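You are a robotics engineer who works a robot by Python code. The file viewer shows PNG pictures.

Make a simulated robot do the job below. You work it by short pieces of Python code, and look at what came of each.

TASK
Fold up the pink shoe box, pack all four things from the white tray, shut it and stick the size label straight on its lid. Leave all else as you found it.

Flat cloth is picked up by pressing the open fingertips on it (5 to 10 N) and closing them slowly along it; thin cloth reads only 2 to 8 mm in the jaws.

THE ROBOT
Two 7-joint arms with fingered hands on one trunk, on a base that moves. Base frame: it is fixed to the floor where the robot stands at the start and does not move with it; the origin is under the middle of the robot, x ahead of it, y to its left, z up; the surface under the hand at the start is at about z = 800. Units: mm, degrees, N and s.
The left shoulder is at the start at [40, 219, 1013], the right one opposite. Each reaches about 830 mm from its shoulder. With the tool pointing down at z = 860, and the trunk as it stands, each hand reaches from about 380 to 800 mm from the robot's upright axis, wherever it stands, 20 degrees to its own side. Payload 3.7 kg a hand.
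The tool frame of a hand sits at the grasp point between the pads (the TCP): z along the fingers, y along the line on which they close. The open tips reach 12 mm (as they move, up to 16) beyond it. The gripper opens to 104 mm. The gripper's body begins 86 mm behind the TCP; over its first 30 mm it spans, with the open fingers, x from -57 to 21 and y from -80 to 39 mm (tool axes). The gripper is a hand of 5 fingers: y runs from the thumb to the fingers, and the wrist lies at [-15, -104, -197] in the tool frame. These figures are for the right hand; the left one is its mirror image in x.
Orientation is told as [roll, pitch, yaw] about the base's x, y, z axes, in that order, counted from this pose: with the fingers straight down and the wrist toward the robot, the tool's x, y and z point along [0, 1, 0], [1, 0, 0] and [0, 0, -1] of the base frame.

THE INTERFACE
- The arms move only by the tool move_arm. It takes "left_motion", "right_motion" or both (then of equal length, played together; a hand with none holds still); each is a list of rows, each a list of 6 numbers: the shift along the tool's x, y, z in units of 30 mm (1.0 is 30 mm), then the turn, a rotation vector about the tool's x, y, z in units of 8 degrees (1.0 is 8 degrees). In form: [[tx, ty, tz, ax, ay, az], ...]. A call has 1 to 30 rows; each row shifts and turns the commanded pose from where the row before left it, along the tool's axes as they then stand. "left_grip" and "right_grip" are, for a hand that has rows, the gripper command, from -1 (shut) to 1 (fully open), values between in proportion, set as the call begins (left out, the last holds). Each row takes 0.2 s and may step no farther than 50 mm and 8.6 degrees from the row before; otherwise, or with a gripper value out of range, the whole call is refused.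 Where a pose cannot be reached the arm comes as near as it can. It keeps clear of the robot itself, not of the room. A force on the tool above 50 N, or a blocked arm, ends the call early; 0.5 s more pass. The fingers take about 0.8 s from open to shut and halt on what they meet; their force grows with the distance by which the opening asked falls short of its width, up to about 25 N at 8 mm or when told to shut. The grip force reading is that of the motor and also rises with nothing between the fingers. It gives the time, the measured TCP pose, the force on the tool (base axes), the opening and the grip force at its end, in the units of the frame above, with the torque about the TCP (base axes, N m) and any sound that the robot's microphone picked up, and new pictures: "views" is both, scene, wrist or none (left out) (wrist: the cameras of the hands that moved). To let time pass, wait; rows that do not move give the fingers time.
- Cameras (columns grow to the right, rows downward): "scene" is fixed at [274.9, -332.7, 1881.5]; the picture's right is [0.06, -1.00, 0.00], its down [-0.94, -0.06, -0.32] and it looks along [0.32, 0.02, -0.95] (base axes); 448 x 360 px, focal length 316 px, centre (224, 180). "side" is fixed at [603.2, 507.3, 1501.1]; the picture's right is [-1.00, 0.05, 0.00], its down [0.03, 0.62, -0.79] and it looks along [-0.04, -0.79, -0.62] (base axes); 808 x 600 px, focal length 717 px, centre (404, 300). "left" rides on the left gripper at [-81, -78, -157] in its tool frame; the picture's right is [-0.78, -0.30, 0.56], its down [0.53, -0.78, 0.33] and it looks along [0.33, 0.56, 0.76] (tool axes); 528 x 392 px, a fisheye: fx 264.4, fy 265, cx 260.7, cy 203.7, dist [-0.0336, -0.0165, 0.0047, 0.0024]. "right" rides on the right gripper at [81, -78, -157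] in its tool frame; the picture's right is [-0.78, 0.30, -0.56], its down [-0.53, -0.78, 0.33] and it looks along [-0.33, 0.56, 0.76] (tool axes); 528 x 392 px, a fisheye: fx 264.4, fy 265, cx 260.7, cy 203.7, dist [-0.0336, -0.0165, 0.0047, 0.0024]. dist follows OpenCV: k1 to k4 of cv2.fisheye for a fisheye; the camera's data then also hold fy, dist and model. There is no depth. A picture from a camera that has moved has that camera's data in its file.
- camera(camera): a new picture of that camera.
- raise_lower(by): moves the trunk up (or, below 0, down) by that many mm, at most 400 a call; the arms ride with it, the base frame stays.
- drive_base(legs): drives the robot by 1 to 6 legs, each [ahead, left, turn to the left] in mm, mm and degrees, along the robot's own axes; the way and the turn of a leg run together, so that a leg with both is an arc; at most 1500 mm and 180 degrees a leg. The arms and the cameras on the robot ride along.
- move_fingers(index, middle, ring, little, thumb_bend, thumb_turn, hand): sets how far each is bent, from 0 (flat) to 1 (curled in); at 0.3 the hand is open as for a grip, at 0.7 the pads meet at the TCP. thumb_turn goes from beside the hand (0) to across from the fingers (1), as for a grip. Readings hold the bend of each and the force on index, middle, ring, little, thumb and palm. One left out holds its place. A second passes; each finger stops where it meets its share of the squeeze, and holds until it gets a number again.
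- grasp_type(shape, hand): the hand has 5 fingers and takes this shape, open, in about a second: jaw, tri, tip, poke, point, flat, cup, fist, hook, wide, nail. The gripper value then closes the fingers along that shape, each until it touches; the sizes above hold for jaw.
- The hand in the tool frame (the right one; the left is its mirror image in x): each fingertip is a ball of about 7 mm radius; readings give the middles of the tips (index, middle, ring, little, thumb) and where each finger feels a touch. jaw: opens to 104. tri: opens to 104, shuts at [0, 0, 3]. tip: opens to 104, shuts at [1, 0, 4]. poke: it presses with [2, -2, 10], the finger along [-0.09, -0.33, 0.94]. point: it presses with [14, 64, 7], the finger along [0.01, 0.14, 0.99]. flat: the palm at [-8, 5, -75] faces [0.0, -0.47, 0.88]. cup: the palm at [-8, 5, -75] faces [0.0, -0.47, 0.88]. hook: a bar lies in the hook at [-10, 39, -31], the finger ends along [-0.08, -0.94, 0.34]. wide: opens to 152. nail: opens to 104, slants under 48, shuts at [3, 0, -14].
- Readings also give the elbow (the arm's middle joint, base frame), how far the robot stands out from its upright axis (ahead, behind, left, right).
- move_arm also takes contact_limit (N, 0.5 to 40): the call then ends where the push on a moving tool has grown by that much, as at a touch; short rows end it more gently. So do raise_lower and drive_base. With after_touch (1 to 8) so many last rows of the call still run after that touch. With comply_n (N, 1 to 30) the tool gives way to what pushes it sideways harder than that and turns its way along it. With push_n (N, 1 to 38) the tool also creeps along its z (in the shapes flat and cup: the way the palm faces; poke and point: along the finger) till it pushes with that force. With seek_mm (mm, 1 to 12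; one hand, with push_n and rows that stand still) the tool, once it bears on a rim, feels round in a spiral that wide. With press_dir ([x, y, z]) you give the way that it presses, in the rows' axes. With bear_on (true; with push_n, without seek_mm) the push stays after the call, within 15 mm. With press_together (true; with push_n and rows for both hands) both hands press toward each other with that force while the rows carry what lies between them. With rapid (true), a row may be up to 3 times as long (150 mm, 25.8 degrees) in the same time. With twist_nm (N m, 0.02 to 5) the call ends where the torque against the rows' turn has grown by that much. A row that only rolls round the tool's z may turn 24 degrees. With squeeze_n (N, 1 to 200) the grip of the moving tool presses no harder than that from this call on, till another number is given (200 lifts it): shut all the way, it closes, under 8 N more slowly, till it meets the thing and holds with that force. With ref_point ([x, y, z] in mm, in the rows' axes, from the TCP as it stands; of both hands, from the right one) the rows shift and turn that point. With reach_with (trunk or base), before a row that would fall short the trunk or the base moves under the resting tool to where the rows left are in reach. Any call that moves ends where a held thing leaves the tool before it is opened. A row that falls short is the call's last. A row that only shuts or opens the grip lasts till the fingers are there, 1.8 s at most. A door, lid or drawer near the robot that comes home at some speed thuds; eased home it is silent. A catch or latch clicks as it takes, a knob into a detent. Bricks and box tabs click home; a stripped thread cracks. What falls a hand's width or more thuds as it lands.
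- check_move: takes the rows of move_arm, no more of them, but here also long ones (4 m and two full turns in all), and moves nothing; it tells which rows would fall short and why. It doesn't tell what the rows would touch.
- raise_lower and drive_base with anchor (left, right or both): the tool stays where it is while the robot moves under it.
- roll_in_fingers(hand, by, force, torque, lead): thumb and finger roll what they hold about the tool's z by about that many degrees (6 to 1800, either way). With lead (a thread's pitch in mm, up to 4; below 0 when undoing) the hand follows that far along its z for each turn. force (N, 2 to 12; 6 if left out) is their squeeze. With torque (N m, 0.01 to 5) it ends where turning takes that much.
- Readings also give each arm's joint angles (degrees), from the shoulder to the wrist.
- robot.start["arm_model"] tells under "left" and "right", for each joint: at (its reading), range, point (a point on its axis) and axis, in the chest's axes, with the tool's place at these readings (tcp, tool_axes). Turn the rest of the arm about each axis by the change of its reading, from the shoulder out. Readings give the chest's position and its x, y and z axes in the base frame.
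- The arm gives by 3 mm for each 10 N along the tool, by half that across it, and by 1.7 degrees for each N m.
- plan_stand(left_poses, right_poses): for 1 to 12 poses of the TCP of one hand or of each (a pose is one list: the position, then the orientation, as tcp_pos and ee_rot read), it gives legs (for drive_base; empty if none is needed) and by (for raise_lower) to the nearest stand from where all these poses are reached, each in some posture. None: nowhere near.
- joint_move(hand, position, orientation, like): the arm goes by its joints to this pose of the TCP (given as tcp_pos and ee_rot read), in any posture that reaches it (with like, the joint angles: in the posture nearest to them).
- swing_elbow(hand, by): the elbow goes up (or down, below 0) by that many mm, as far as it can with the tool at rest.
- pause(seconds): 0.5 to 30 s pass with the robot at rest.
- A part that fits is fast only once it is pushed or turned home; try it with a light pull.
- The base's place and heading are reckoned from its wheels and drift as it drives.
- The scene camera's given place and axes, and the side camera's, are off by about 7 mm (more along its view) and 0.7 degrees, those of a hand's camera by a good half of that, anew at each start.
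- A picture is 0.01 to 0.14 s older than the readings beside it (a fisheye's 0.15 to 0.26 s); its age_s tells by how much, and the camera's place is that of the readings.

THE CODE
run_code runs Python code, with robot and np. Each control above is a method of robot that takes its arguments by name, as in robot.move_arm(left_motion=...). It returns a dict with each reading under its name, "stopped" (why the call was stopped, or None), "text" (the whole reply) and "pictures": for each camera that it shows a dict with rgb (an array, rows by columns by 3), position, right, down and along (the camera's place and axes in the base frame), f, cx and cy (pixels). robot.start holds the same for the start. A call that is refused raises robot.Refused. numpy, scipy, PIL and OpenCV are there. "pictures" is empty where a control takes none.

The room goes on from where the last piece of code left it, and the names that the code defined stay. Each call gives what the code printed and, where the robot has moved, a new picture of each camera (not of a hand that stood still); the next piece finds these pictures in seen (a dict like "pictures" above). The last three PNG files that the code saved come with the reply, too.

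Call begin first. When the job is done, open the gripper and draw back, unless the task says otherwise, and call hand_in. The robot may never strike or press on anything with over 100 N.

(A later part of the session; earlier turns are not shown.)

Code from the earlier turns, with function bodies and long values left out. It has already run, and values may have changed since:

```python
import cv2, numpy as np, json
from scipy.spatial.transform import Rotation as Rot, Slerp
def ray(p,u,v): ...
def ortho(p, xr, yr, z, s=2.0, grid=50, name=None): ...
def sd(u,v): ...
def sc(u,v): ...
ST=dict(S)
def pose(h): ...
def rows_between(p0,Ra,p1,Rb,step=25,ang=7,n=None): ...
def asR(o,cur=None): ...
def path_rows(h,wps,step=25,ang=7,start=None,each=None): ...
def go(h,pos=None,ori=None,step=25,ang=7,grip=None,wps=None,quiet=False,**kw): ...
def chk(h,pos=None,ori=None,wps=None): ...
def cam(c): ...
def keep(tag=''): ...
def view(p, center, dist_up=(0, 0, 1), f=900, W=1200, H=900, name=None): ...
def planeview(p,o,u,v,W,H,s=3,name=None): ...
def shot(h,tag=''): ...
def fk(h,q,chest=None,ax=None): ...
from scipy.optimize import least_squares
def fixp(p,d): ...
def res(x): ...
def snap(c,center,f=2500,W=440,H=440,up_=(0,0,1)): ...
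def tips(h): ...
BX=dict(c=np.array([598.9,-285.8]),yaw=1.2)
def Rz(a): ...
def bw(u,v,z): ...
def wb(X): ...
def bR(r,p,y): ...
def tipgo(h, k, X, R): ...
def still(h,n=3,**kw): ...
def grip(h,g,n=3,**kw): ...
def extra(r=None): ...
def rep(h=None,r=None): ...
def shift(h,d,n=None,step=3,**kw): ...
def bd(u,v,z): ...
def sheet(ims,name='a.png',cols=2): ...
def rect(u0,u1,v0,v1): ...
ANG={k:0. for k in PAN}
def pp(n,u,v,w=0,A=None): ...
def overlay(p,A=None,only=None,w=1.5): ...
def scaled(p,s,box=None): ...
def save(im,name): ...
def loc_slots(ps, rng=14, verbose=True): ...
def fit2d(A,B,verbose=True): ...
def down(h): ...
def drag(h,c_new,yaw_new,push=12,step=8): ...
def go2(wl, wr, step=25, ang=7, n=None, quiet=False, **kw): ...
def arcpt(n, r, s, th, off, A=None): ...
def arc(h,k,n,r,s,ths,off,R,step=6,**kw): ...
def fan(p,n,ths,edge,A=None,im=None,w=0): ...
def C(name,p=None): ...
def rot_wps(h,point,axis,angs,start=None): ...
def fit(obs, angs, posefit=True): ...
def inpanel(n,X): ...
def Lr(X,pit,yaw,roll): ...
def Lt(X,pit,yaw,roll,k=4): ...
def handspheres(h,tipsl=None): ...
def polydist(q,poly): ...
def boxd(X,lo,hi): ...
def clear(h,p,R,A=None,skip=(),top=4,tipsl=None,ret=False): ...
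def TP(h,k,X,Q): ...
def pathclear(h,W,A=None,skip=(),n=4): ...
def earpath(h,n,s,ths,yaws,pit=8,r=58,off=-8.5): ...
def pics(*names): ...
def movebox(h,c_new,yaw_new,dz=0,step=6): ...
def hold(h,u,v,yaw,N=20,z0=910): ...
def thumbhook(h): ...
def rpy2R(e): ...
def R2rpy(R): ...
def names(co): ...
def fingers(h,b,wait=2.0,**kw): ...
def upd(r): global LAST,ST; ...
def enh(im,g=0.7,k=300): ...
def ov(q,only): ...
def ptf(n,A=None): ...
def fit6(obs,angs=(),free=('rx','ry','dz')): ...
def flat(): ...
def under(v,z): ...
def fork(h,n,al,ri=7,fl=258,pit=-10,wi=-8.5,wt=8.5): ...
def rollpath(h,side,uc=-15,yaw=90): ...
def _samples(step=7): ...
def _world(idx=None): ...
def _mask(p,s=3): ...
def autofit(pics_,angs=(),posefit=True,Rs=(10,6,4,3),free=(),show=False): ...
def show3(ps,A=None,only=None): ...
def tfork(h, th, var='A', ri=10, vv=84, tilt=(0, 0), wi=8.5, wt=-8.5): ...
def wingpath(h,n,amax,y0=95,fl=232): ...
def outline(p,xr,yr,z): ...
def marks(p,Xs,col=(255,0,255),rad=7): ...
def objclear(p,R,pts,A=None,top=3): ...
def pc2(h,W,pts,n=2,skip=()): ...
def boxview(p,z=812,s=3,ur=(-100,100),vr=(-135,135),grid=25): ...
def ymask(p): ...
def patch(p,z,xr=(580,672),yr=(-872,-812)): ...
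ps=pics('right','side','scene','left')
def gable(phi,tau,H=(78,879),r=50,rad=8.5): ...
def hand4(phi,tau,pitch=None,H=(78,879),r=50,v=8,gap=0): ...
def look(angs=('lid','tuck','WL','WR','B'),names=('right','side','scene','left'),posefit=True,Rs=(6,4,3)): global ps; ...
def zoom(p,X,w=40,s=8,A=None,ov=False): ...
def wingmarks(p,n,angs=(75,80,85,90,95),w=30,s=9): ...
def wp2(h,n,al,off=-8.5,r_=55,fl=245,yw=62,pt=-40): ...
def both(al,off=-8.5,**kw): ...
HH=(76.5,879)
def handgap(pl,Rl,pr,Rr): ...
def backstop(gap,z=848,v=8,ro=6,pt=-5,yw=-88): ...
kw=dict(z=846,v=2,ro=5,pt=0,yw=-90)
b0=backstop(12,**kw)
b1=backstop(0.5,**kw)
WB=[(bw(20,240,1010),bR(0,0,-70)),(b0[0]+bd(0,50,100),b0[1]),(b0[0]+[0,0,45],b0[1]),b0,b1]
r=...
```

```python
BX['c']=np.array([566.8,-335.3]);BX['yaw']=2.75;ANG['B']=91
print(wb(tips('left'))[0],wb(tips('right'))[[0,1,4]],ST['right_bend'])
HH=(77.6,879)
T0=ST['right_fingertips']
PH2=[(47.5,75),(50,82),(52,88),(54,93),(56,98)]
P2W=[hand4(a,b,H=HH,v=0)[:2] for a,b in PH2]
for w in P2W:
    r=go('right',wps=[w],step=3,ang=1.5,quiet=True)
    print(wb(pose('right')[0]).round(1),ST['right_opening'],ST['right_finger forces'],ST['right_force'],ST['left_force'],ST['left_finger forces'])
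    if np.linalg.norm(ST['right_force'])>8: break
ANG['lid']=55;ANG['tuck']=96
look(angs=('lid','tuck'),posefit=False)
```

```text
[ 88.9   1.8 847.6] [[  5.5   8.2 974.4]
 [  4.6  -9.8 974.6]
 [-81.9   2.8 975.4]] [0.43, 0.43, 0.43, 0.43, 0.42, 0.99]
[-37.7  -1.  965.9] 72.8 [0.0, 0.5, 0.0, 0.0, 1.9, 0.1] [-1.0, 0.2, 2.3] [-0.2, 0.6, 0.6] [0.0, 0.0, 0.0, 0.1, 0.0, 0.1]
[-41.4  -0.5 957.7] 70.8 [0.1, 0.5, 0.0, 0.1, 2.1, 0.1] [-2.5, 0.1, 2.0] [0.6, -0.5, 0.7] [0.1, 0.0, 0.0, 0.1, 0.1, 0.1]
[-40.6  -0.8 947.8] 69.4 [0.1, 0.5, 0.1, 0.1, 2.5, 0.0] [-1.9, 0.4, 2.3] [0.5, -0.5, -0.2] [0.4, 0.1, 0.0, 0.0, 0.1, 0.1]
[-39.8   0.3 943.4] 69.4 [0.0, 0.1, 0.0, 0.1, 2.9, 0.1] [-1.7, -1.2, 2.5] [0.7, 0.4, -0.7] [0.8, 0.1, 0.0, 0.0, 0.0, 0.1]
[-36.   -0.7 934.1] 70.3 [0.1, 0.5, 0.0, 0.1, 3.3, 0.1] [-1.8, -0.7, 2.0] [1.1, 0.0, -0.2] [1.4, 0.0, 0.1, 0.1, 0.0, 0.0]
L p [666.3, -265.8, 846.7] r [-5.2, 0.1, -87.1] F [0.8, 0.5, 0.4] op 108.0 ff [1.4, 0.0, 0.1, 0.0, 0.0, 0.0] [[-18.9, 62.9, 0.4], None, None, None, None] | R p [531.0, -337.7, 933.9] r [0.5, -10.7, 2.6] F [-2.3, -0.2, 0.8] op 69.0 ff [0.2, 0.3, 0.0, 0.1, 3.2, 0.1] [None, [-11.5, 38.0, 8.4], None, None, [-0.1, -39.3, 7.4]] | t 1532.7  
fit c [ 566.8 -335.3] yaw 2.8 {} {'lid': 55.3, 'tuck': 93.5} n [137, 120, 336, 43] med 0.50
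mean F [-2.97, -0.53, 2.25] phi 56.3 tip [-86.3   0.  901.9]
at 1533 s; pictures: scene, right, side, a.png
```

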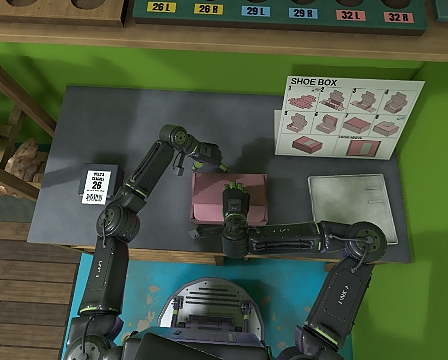

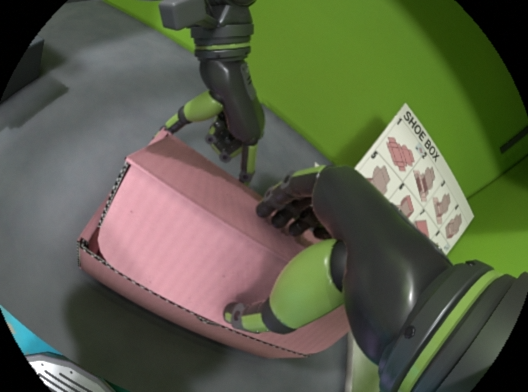

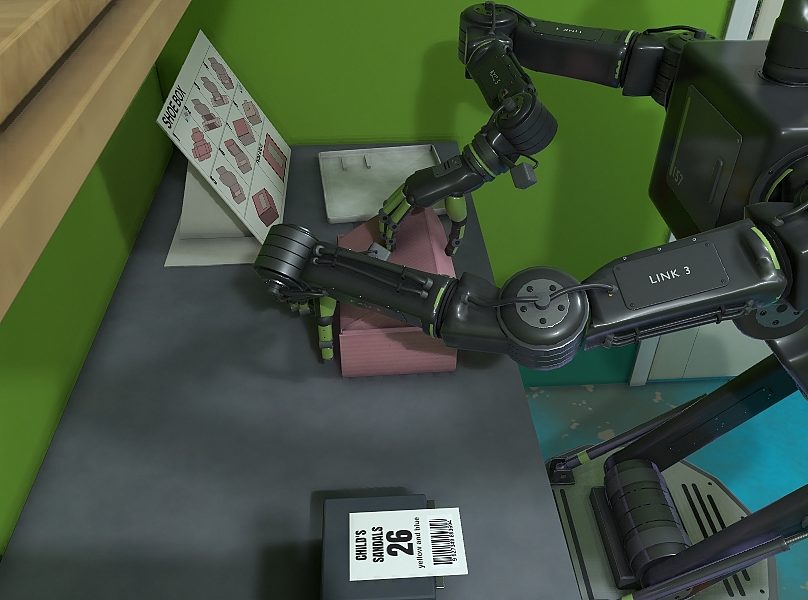

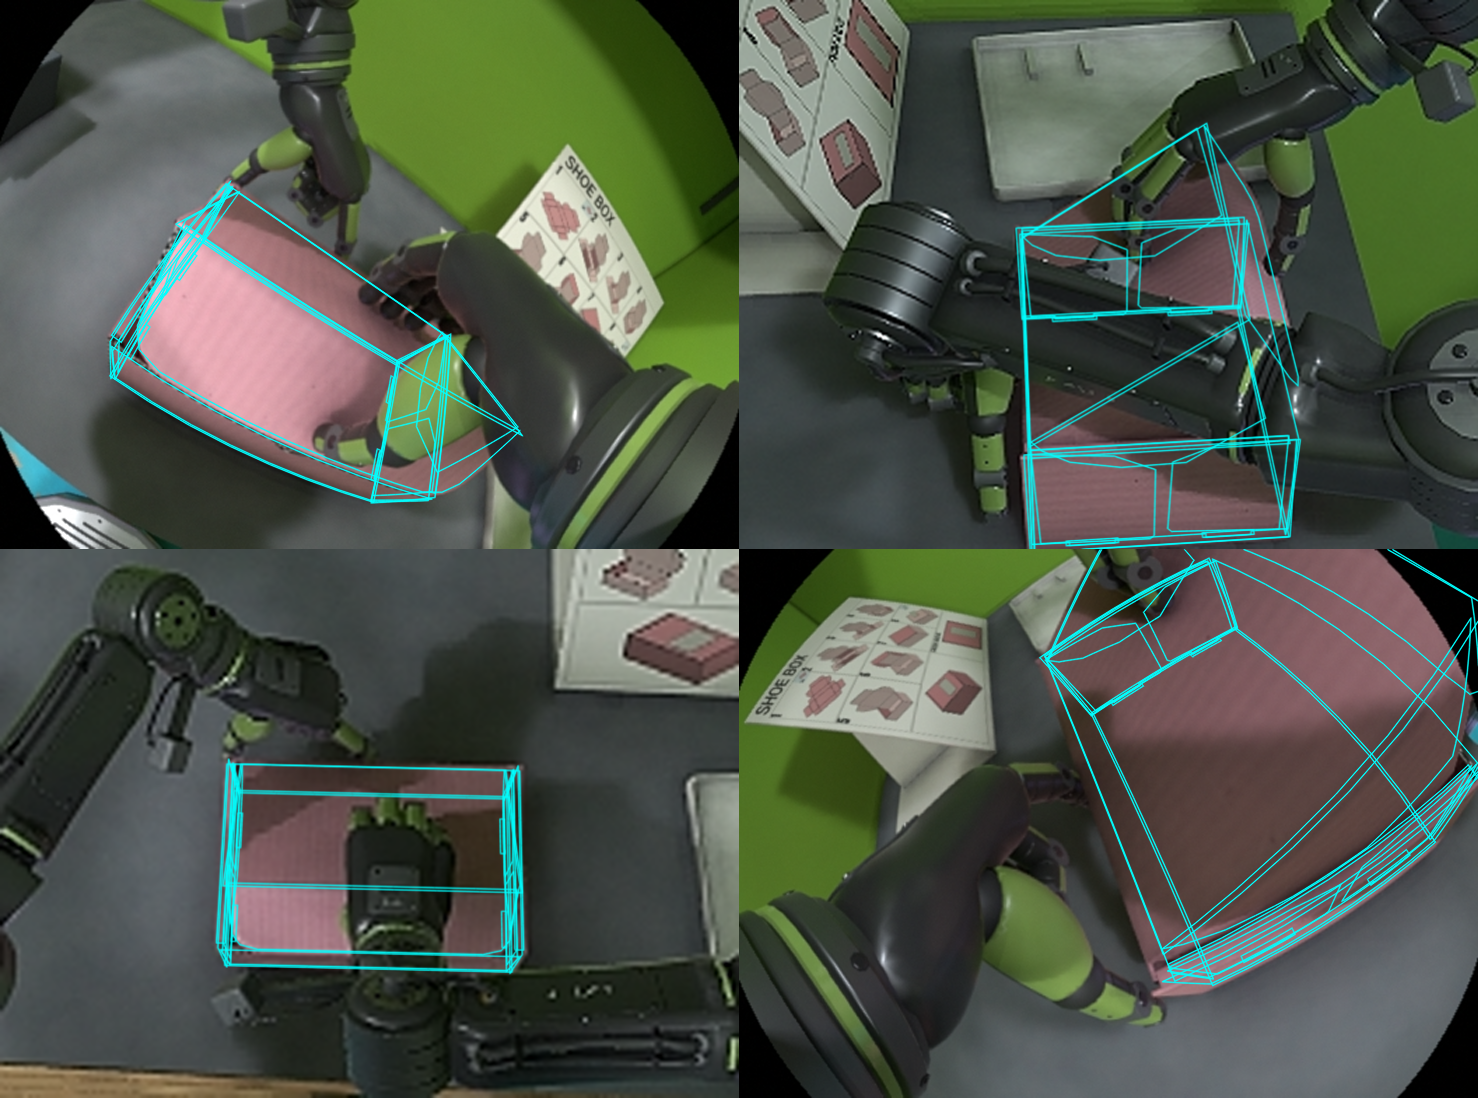

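```python
autofit(ps,angs=('lid','tuck'),Rs=(4,3))
print(wb(pp('tuck',382,0)),wb(tips('right'))[[0,1,4]])
BX['c']=np.array([569.3,-335.2]);BX['yaw']=2.75
T0=ST['right_fingertips']
for a,b in((57.5,100),(59,103)):
    w=hand4(a,b,H=HH,v=0,r=52)[:2]
    r=go('right',wps=[w],step=2,ang=1,quiet=True)
    print(wb(pose('right')[0]).round(1),ST['right_opening'],ST['right_finger forces'],ST['right_force'],ST['left_force'],ST['left_finger forces'])
ANG['lid']=58;ANG['tuck']=101
look(angs=('lid','tuck'),Rs=(5,4,3))
save(np.hstack([enh(scaled(ps[0],5,(60,190,260,370))['rgb'],0.85,270),overlay(scaled(ps[0],5,(60,190,260,370)),None,['F','tuck'])]),'b.png')
```

```text
fit c [ 568.5 -334.8] yaw 2.6 {} {'lid': 56.0, 'tuck': 91.4} n [137, 135, 332, 44] med 0.50
[-88.8   0.  901.1] [[  5.7   5.1 937.5]
 [  5.4 -11.9 938. ]
 [-80.2  -0.7 922.3]]
[-39.    1.5 931. ] 71.7 [0.1, 0.1, 0.0, 0.0, 2.9, 0.0] [-2.8, -0.6, 0.7] [0.9, -0.2, 0.4] [2.4, 0.1, 0.0, 0.0, 0.0, 0.0]
[-38.4  -2.2 927.2] 69.7 [0.0, 0.1, 0.1, 0.0, 2.9, 0.0] [-2.8, 1.3, 0.9] [1.6, 0.1, -0.4] [1.8, 0.1, 0.0, 0.1, 0.1, 0.0]
L p [666.6, -265.6, 844.5] r [-5.2, 0.2, -87.0] F [2.1, 0.1, -0.1] op 108.0 ff [2.0, 0.0, 0.0, 0.0, 0.0, 0.1] [[-18.4, 63.2, 0.4], None, None, None, None] | R p [531.0, -339.2, 927.1] r [0.2, -16.8, 2.8] F [-2.3, 1.2, 2.0] op 71.4 ff [0.0, 0.0, 0.0, 0.0, 3.0, 0.0] [None, None, None, None, [-0.1, -38.5, 7.1]] | t 1535.9  
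fit c [ 571.5 -335.4] yaw 3.0 {} {'lid': 58.4, 'tuck': 95.2} n [147, 137, 330, 102] med 0.50
mean F [-2.55, 0.83, 1.75] phi 59.4 tip [-85.4   0.  892.1]
at 1536 s; pictures: scene, right, side, a.png, b.png
```

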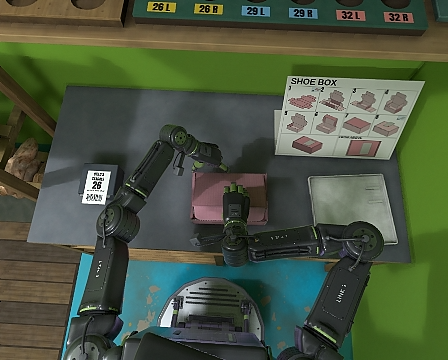

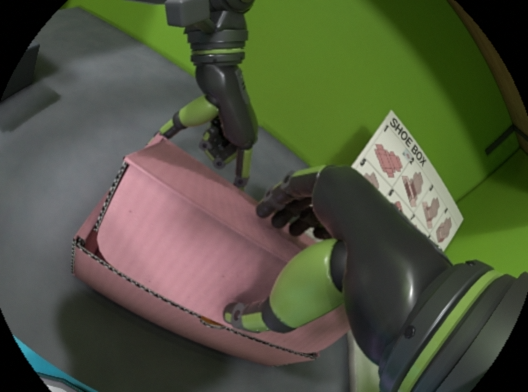

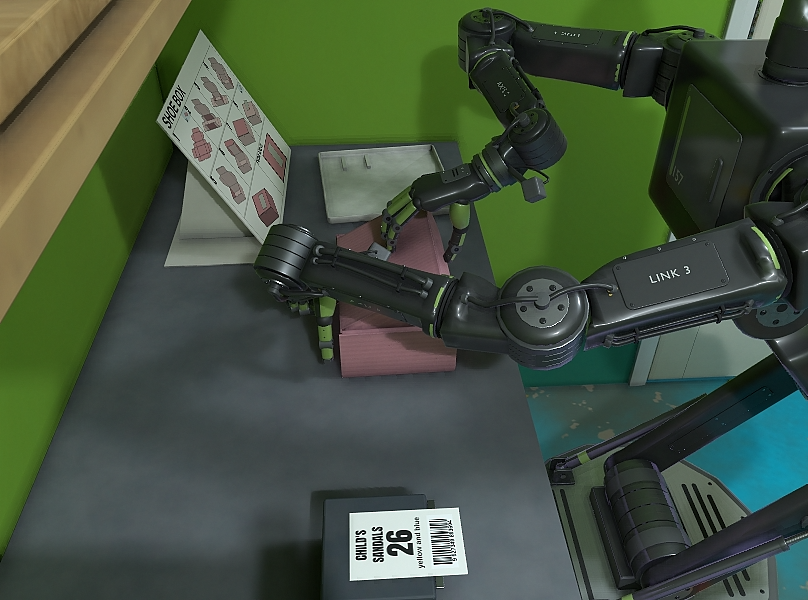

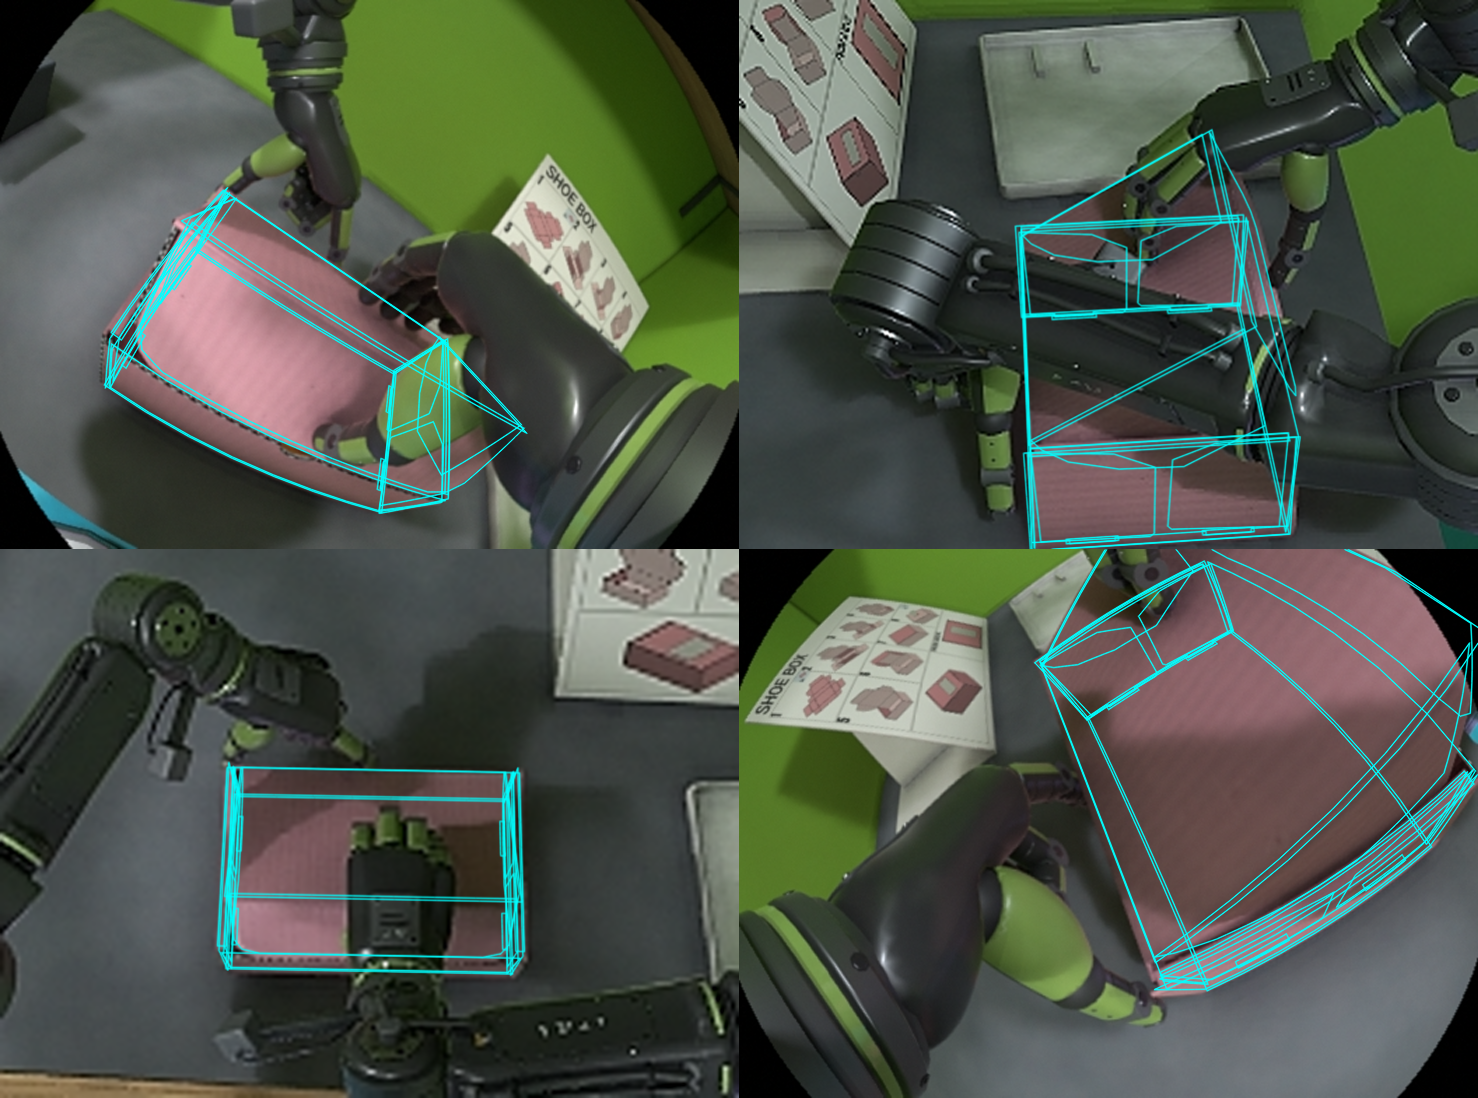

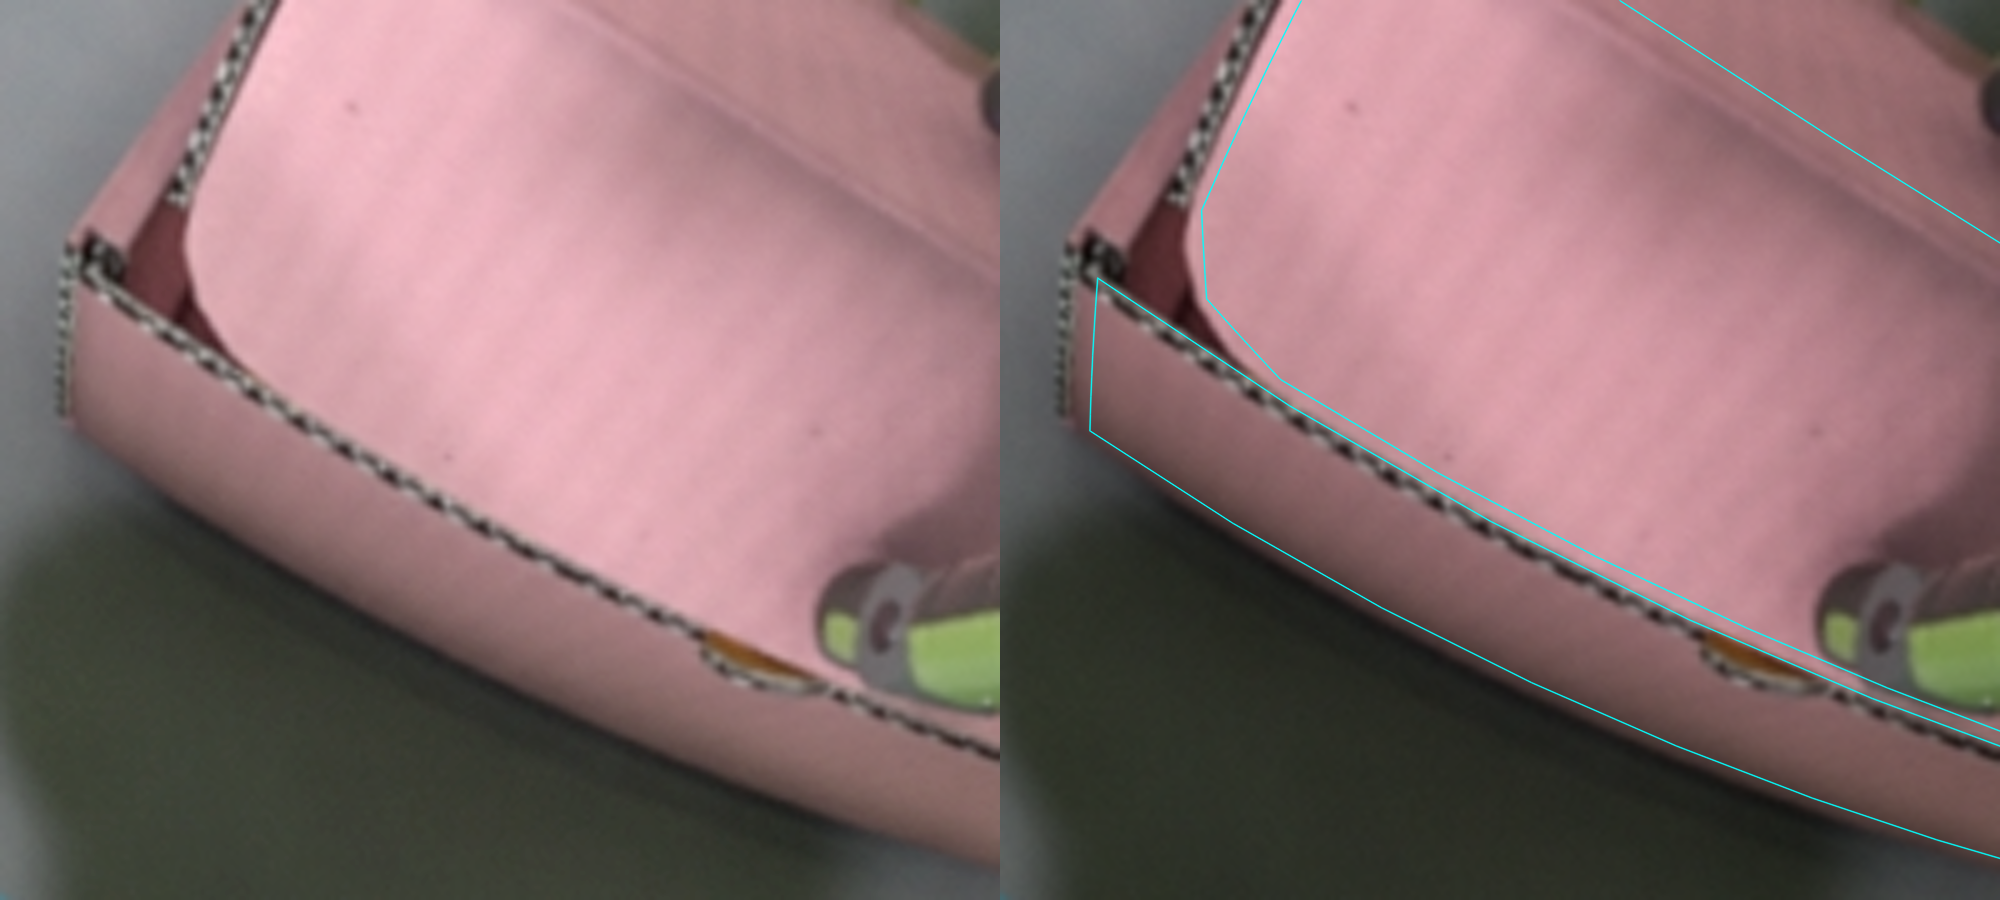

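```python
q=scaled(ps[0],6,(60,120,300,360));im=enh(q['rgb'],0.9,265).copy()
for x in range(60,301,20):
    cv2.putText(im,str(x),((x-60)*6,12),0,0.4,(255,255,0),1)
    for y in range(120,361,20): cv2.drawMarker(im,((x-60)*6+2,(y-120)*6+2),(0,255,255),cv2.MARKER_CROSS,5,1)
for y in range(120,361,20): cv2.putText(im,str(y),(0,(y-120)*6+4),0,0.4,(255,255,0),1)
save(im,'b.png');print(wb(ps[0]['position']),wb(tips('right'))[[0,1,4]])
```

```text
[-159.4   85.3 1059.7] [[  2.    4.4 935.2]
 [  1.6 -12.6 935.8]
 [-82.2  -1.5 911. ]]
at 1536 s; pictures: b.png
```

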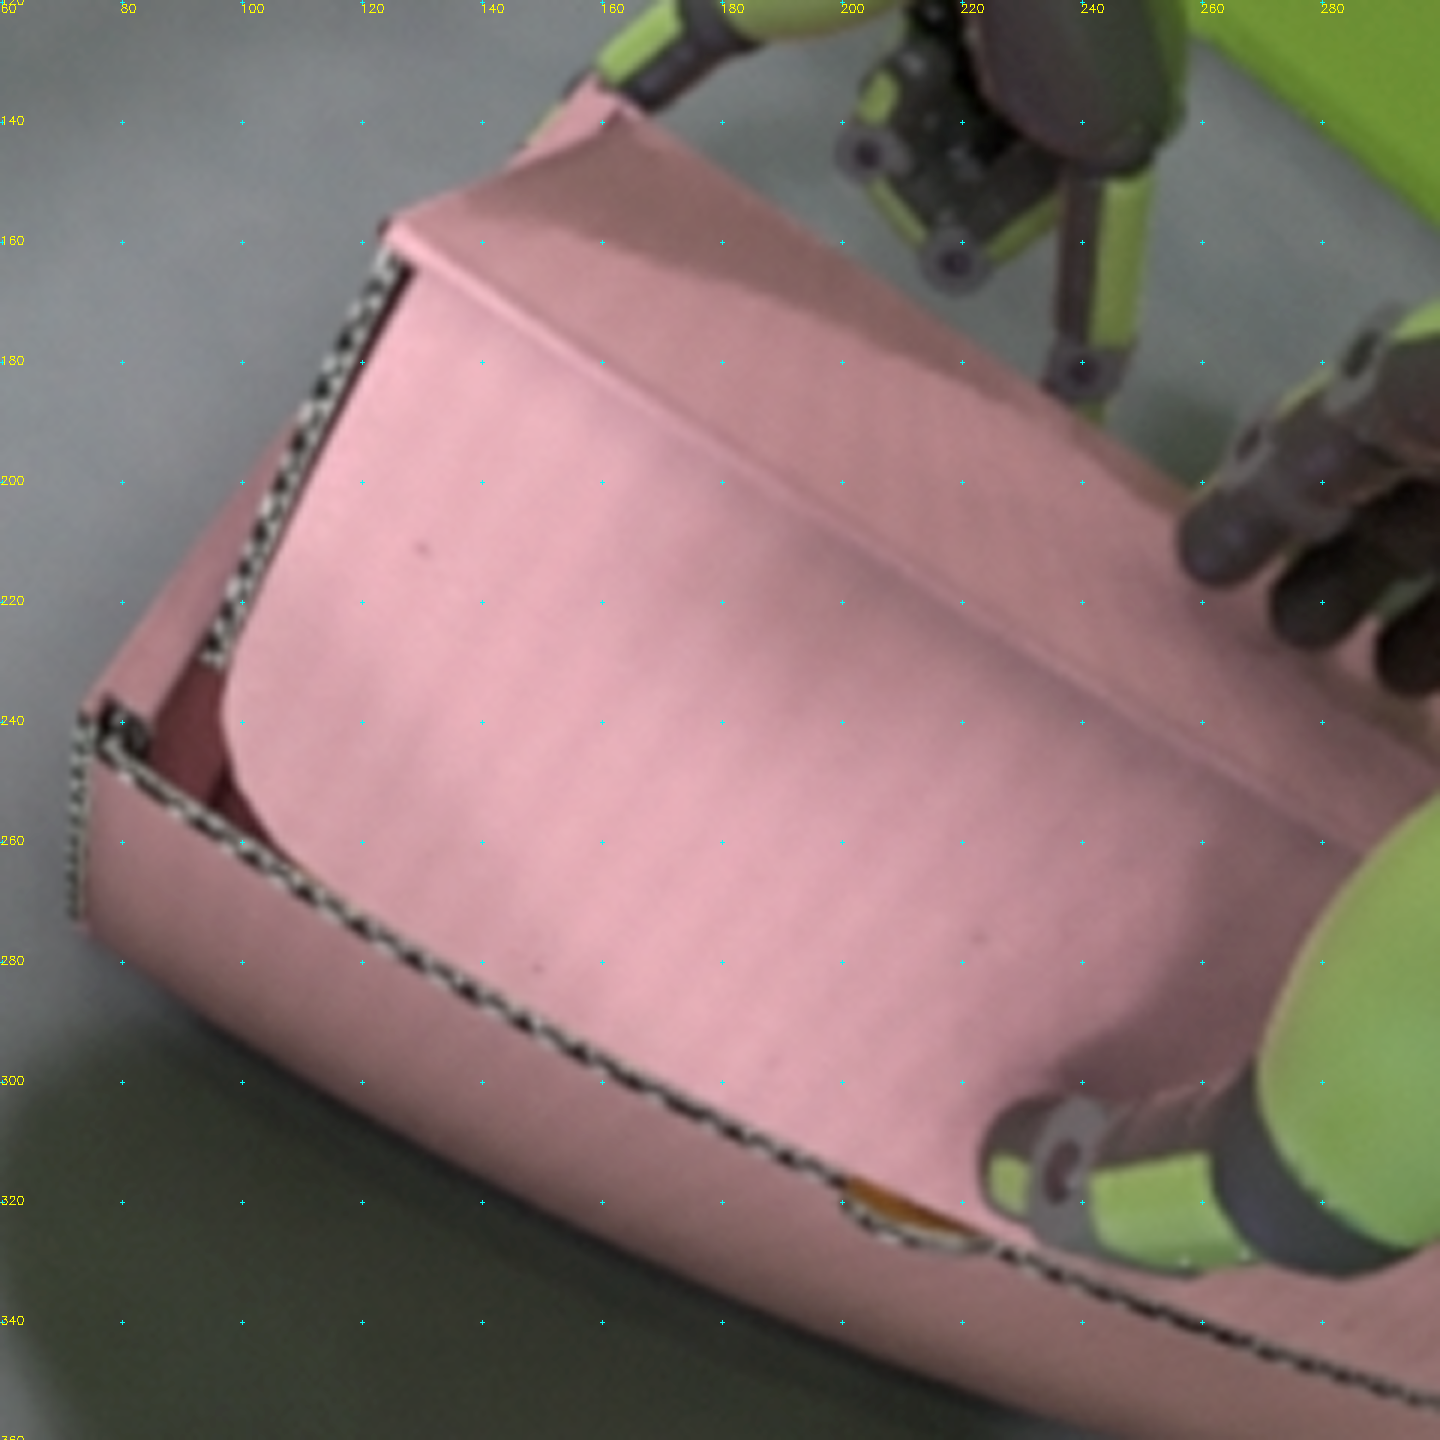

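```python
def linefit(p,obs,names,x0w=None,verbose=True):
    def getx(): return np.array([BX['c'][0] if n=='cx' else BX['c'][1] if n=='cy' else BX['yaw'] if n=='yaw' else ANG[n] for n in names],float)
    def setx(x):
        for n,t in zip(names,x):
            if n=='cx': BX['c']=np.array([t,BX['c'][1]])
            elif n=='cy': BX['c']=np.array([BX['c'][0],t])
            elif n=='yaw': BX['yaw']=float(t)
            else: ANG[n]=float(t)
    x0=getx()
    def f(x):
        setx(x);r=[]
        for cam_,fn,pts in obs:
            L=np.array(fn())
            for uv in pts:
                o,d=ray(cam_,*uv)
                if L.ndim==1: r+=list(np.cross(L-o,d))
                else:
                    n=np.cross(L[1]-L[0],d);r.append((L[0]-o)@n/np.linalg.norm(n))
        return np.concatenate([r,0.03*(x-x0)])
    s=least_squares(f,x0);setx(s.x)
    if verbose: print(dict(zip(names,s.x.round(1).tolist())),np.round(s.fun[:-len(names)],1).tolist())
obs=[(q,lambda:[pp('lid',311,-100,-1),pp('lid',311,100,-1)],[(420,255),(600,372),(900,560),(1300,818)]),
(q,lambda:[pp('lid',156.5,-100,-1.5),pp('lid',156.5,100,-1.5)],[(640,118),(900,293),(1170,485)]),
(q,lambda:[pp('tuck',315,107.5,-1.5),pp('tuck',360,107.5,-1.5)],[(415,275),(330,440),(240,635)]),
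(q,lambda:[pp('tuck',382,-80,-1.5),pp('tuck',382,80,-1.5)],[(860,1180),(965,1228)]),
(q,lambda:[pp('F',-157,-100),pp('F',-157,100)],[(140,780),(470,985),(800,1170),(1300,1360)]),
(q,lambda:[pp('F',-79,-100,-1.5),pp('F',-79,100,-1.5)],[(200,1020),(600,1258),(1000,1420)]),
(q,lambda:pp('F',-157,119.5),[(100,738)]),(q,lambda:pp('WL',279,180.5),[(213,660)]),
(q,lambda:[pp('OL',-80,125*0+123,-1.5),pp('OL',-80,202,-1.5)],[(80,740),(70,900)])]
linefit(q,obs,['cx','cy','yaw','B','lid','tuck','F'])
print('tip',wb(pp('tuck',382,0,-1.5)).round(1),'Ftop inner',wb(pp('F',-157,0,1.5)).round(1),'H',wb(pp('B',156.5,0)).round(1),'thumb',inpanel('tuck',tips('right')[4]) if True else '')
```

```text
{'cx': 569.0, 'cy': -334.7, 'yaw': 2.2, 'B': 91.3, 'lid': 59.0, 'tuck': 98.7, 'F': 88.6} [-0.9, -0.3, 0.6, 0.1, -0.7, 0.3, -0.3, -0.2, -0.2, -0.2, 0.0, -0.1, -0.9, 0.2, -0.8, 1.2, 0.7, -1.1, -0.2, 0.8, -0.4, 0.3, 0.9, -0.9, 0.3, 0.7, 0.6]
tip [-83.3  -0.  888.4] Ftop inner [-79.5  -0.  879.5] H [ 77.2  -0.  879. ] thumb [359.6  -3.5  -6.2]
at 1536 s; pictures: none, as the robot has not moved
```

```python
p,R=pose('right')
r=go('right',p+bd(5.0,1,1.0),R,step=1.5)
ps=pics('right','side','scene');rep()
def gridzoom(p,box,s=6,name='b.png'):
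    q=scaled(p,s,box);im=enh(q['rgb'],0.9,265).copy()
    for x in range(0,im.shape[1],100):
        cv2.putText(im,str(x),(x,12),0,0.4,(255,255,0),1)
        for y in range(0,im.shape[0],100): cv2.drawMarker(im,(x,y),(0,255,255),cv2.MARKER_CROSS,5,1)
    for y in range(100,im.shape[0],100): cv2.putText(im,str(y),(0,y+4),0,0.4,(255,255,0),1)
    save(im,name);return q
q=gridzoom(ps[0],(60,120,300,360));print(wb(tips('right'))[[0,1,4]],wb(tips('left'))[0])
```

```text
R p [533.6, -336.2, 927.8] r [0.1, -16.9, 2.8] F [-3.6, -0.6, 1.4] op 69.2 ff [0.1, 0.0, 0.0, 0.0, 3.0, 0.0] [None, None, None, None, [-0.9, -38.2, 6.0]] | t 1537.2  
L p [666.8, -265.8, 844.7] r [-5.1, 0.1, -86.9] F [2.7, 0.1, 0.5] op 107.7 ff [2.7, 0.0, 0.1, 0.1, 0.0, 0.0] [[-17.6, 63.0, 0.8], None, None, None, None] | R p [535.0, -337.1, 928.9] r [0.1, -16.9, 2.8] F [-3.7, -1.1, 1.6] op 70.5 ff [0.0, 0.0, 0.1, 0.0, 3.1, 0.1] [None, None, None, None, [0.1, -37.4, 6.7]] | t 1537.7  
[[  8.5   5.6 937.1]
 [  8.3 -11.4 937.7]
 [-73.9  -1.7 913.5]] [ 89.2   2.8 846.2]
at 1538 s; pictures: scene, right, side, b.png
```

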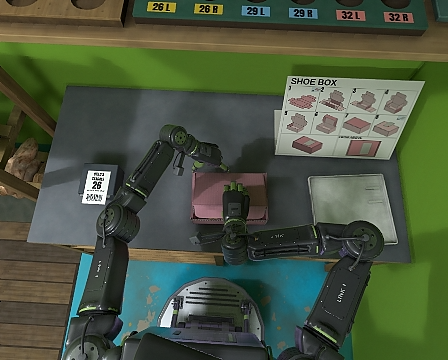

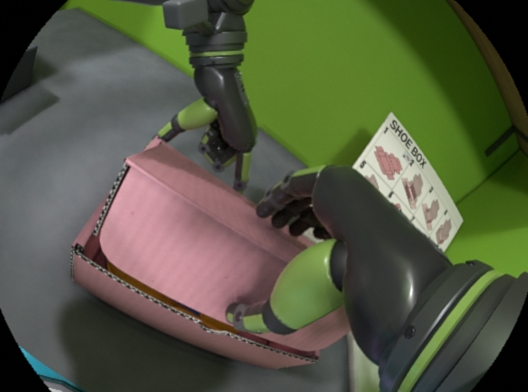

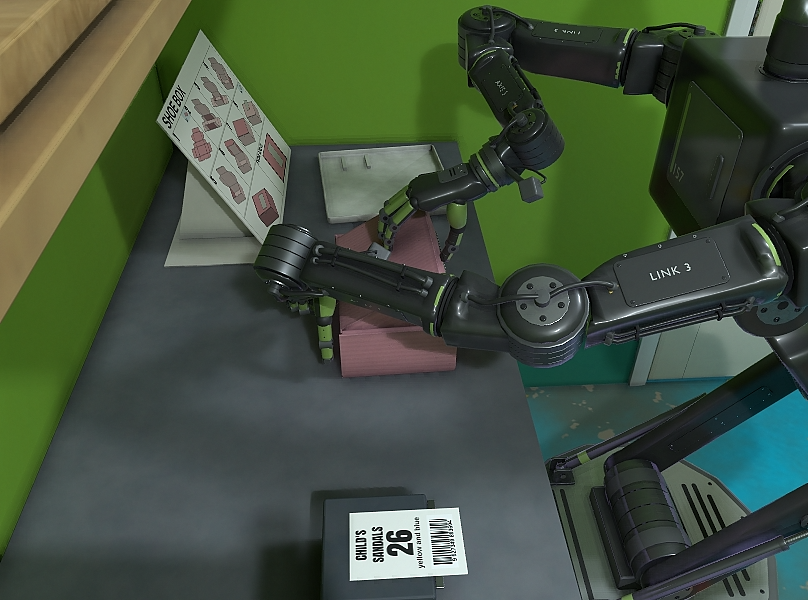

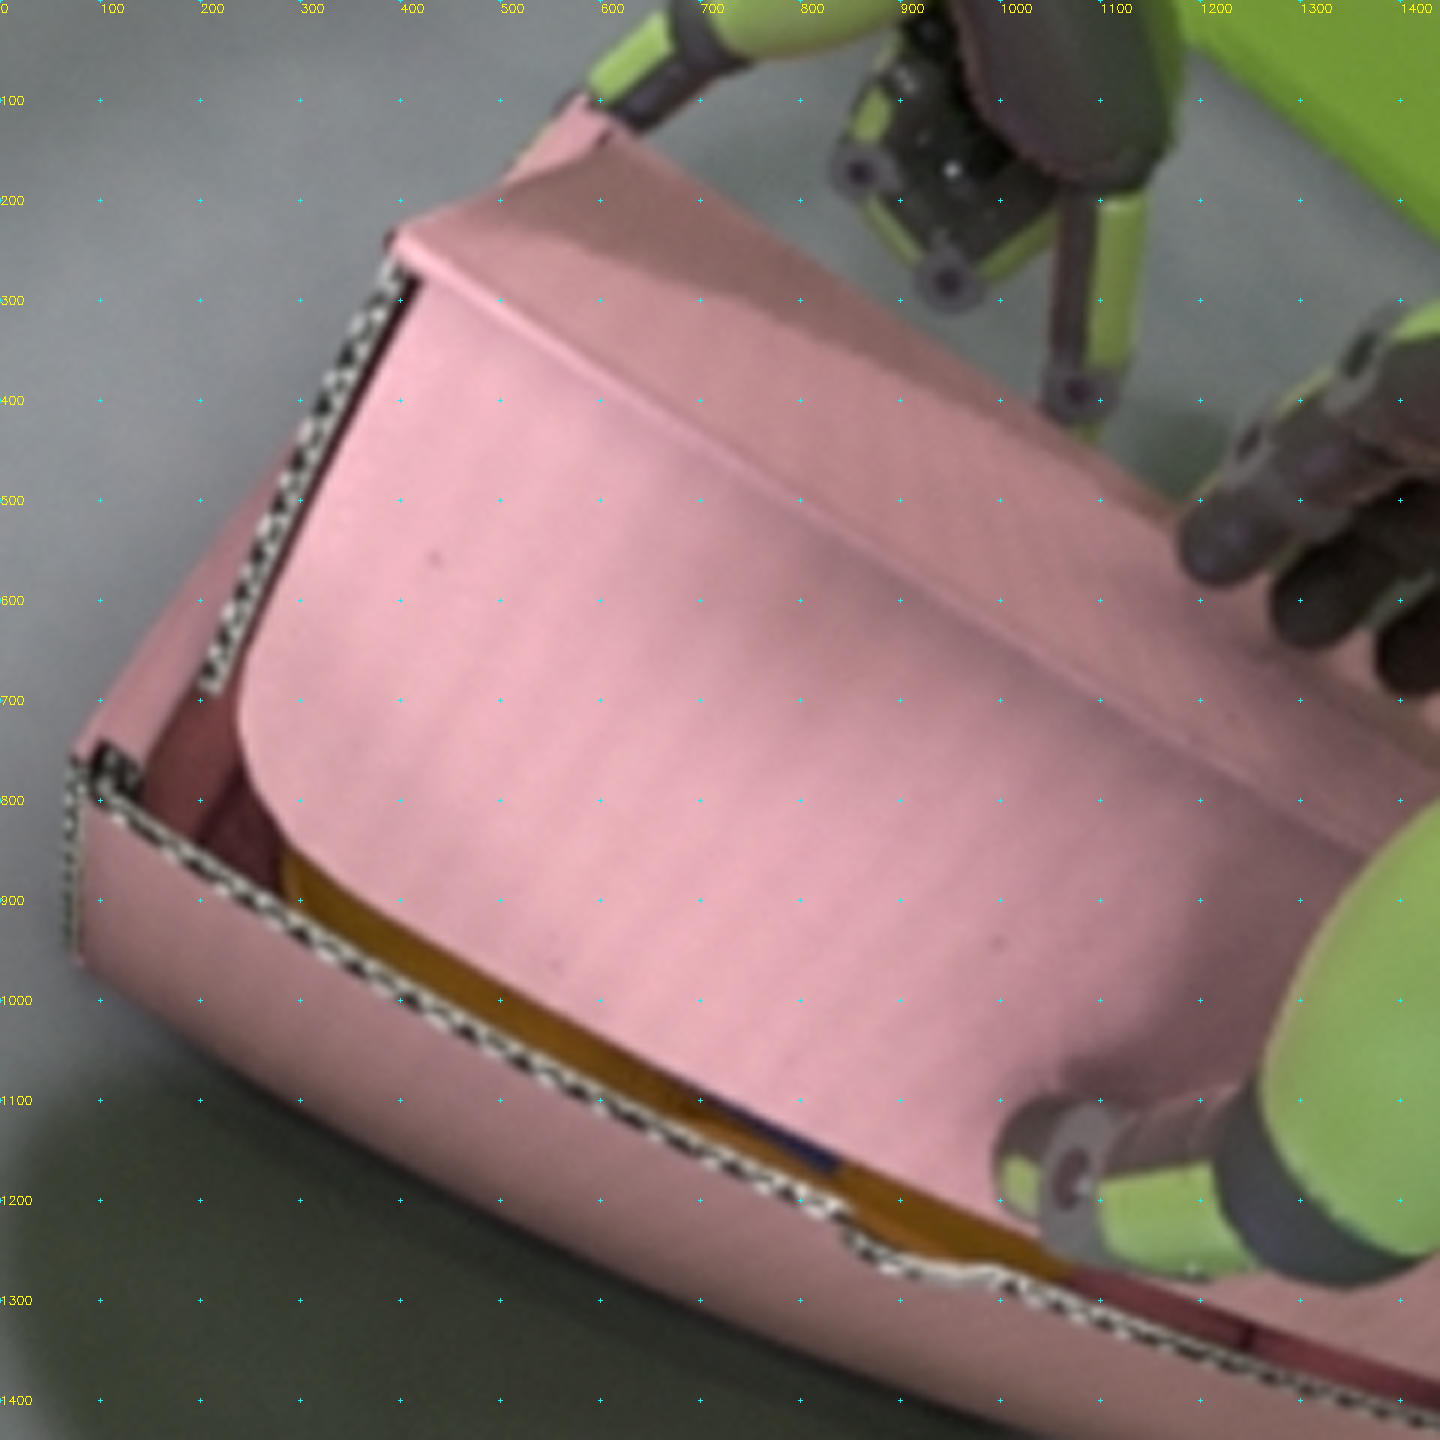

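```python
obs=[(q,lambda:[pp('lid',311,-100,-1),pp('lid',311,100,-1)],[(425,268),(600,381),(900,568),(1300,822)]),
(q,lambda:[pp('lid',156.5,-100,-1.5),pp('lid',156.5,100,-1.5)],[(630,135),(900,318),(1170,508)]),
(q,lambda:[pp('tuck',315,107.5,-1.5),pp('tuck',360,107.5,-1.5)],[(420,288),(335,455),(255,630)]),
(q,lambda:[pp('tuck',382,-80,-1.5),pp('tuck',382,80,-1.5)],[(450,948),(700,1090),(850,1165),(1300,1328)]),
(q,lambda:[pp('F',-157,-100),pp('F',-157,100)],[(140,825),(470,1028),(800,1197),(1300,1380)]),
(q,lambda:[pp('F',-79,-100,-1.5),pp('F',-79,100,-1.5)],[(200,1042),(600,1272),(1000,1430)]),
(q,lambda:pp('F',-157,119.5),[(95,787)]),(q,lambda:pp('WL',279,180.5),[(210,685)]),
(q,lambda:[pp('OL',-80,123,-1.5),pp('OL',-80,202,-1.5)],[(75,780),(68,930)])]
linefit(q,obs,['cx','cy','yaw','B','lid','tuck','F'])
print('tip',wb(pp('tuck',382,0,-1.5)).round(1),'Ftop inner',wb(pp('F',-157,0,1.5)).round(1),'H',wb(pp('B',156.5,0)).round(1),'thumb',inpanel('tuck',tips('right')[4]),'idx',inpanel('lid',tips('right')[0]))
```

```text
{'cx': 571.4, 'cy': -336.5, 'yaw': 2.9, 'B': 92.2, 'lid': 57.1, 'tuck': 103.1, 'F': 87.3} [-0.7, -0.2, 0.4, -0.2, -0.2, 0.1, -0.9, -0.1, -0.0, 0.2, 0.1, -0.6, -0.9, 1.4, -0.6, -0.1, -0.3, 1.0, 0.9, -0.8, -0.6, 0.1, -0.0, 0.0, 0.8, -1.2, 0.2, 0.5, 0.6]
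tip [-79.1   0.  889.3] Ftop inner [-81.1  -0.  879.5] H [ 76.1  -0.  878.9] thumb [358.2   1.2  -6.1] idx [246.2   7.4 -14.2]
at 1538 s; pictures: none, as the robot has not moved
```

```python
def rotabout(p,R,c,deg):
    Q=Rot.from_rotvec(bd(0,1,0)*np.radians(deg)).as_matrix();return c+Q@(p-c),Q@R
p,R=pose('right');th=tips('right')[4]
w1=rotabout(p+bd(0.8,0,0),R,th,2.8)
Hc=pp('B',156.5,0)
Ws=[w1]+[rotabout(*w1,Hc,-a) for a in(2,4,5.5,7)]
for w in Ws:
    r=go('right',wps=[w],step=2,ang=1,quiet=True,contact_limit=3)
    print(wb(tips('right'))[4].round(1),ST['right_opening'],ST['right_finger forces'],ST['right_force'],ST['left_finger forces'][0])
    if r['stopped']: break
ps=pics('right','side','scene');rep()
q=gridzoom(ps[0],(60,120,300,360),s=5)
```

```text
[-77.1   0.3 912.5] 70.3 [0.0, 0.1, 0.0, 0.0, 2.9, 0.0] [-1.7, -1.0, 1.6] 2.6
[-77.8   1.6 908.6] 71.9 [0.1, 0.0, 0.1, 0.0, 2.6, 0.1] [-2.5, -1.5, 1.0] 2.5
[-75.3   4.1 903.3] 69.0 [0.1, 0.1, 0.0, 0.1, 2.4, 0.1] [-3.0, -1.0, 1.7] 2.4
[-79.6   1.6 898.7] 70.3 [0.0, 0.1, 0.0, 0.0, 2.2, 0.1] [-2.6, -0.6, 2.0] 2.5
[-80.    1.7 895.6] 70.2 [0.0, 0.0, 0.1, 0.1, 2.4, 0.0] [-2.5, -1.6, 0.9] 2.4
L p [666.7, -265.7, 844.7] r [-5.1, 0.1, -87.0] F [2.8, 0.8, 0.4] op 107.8 ff [2.4, 0.1, 0.0, 0.1, 0.0, 0.0] [[-18.1, 63.2, 0.3], None, None, None, None] | R p [531.5, -337.0, 914.0] r [-0.4, -21.0, 2.6] F [-2.6, 0.0, 0.3] op 69.6 ff [0.0, 0.0, 0.0, 0.0, 2.3, 0.0] [None, None, None, None, [0.0, -39.0, 6.3]] | t 1543.3
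at 1543 s; pictures: scene, right, side, b.png
```

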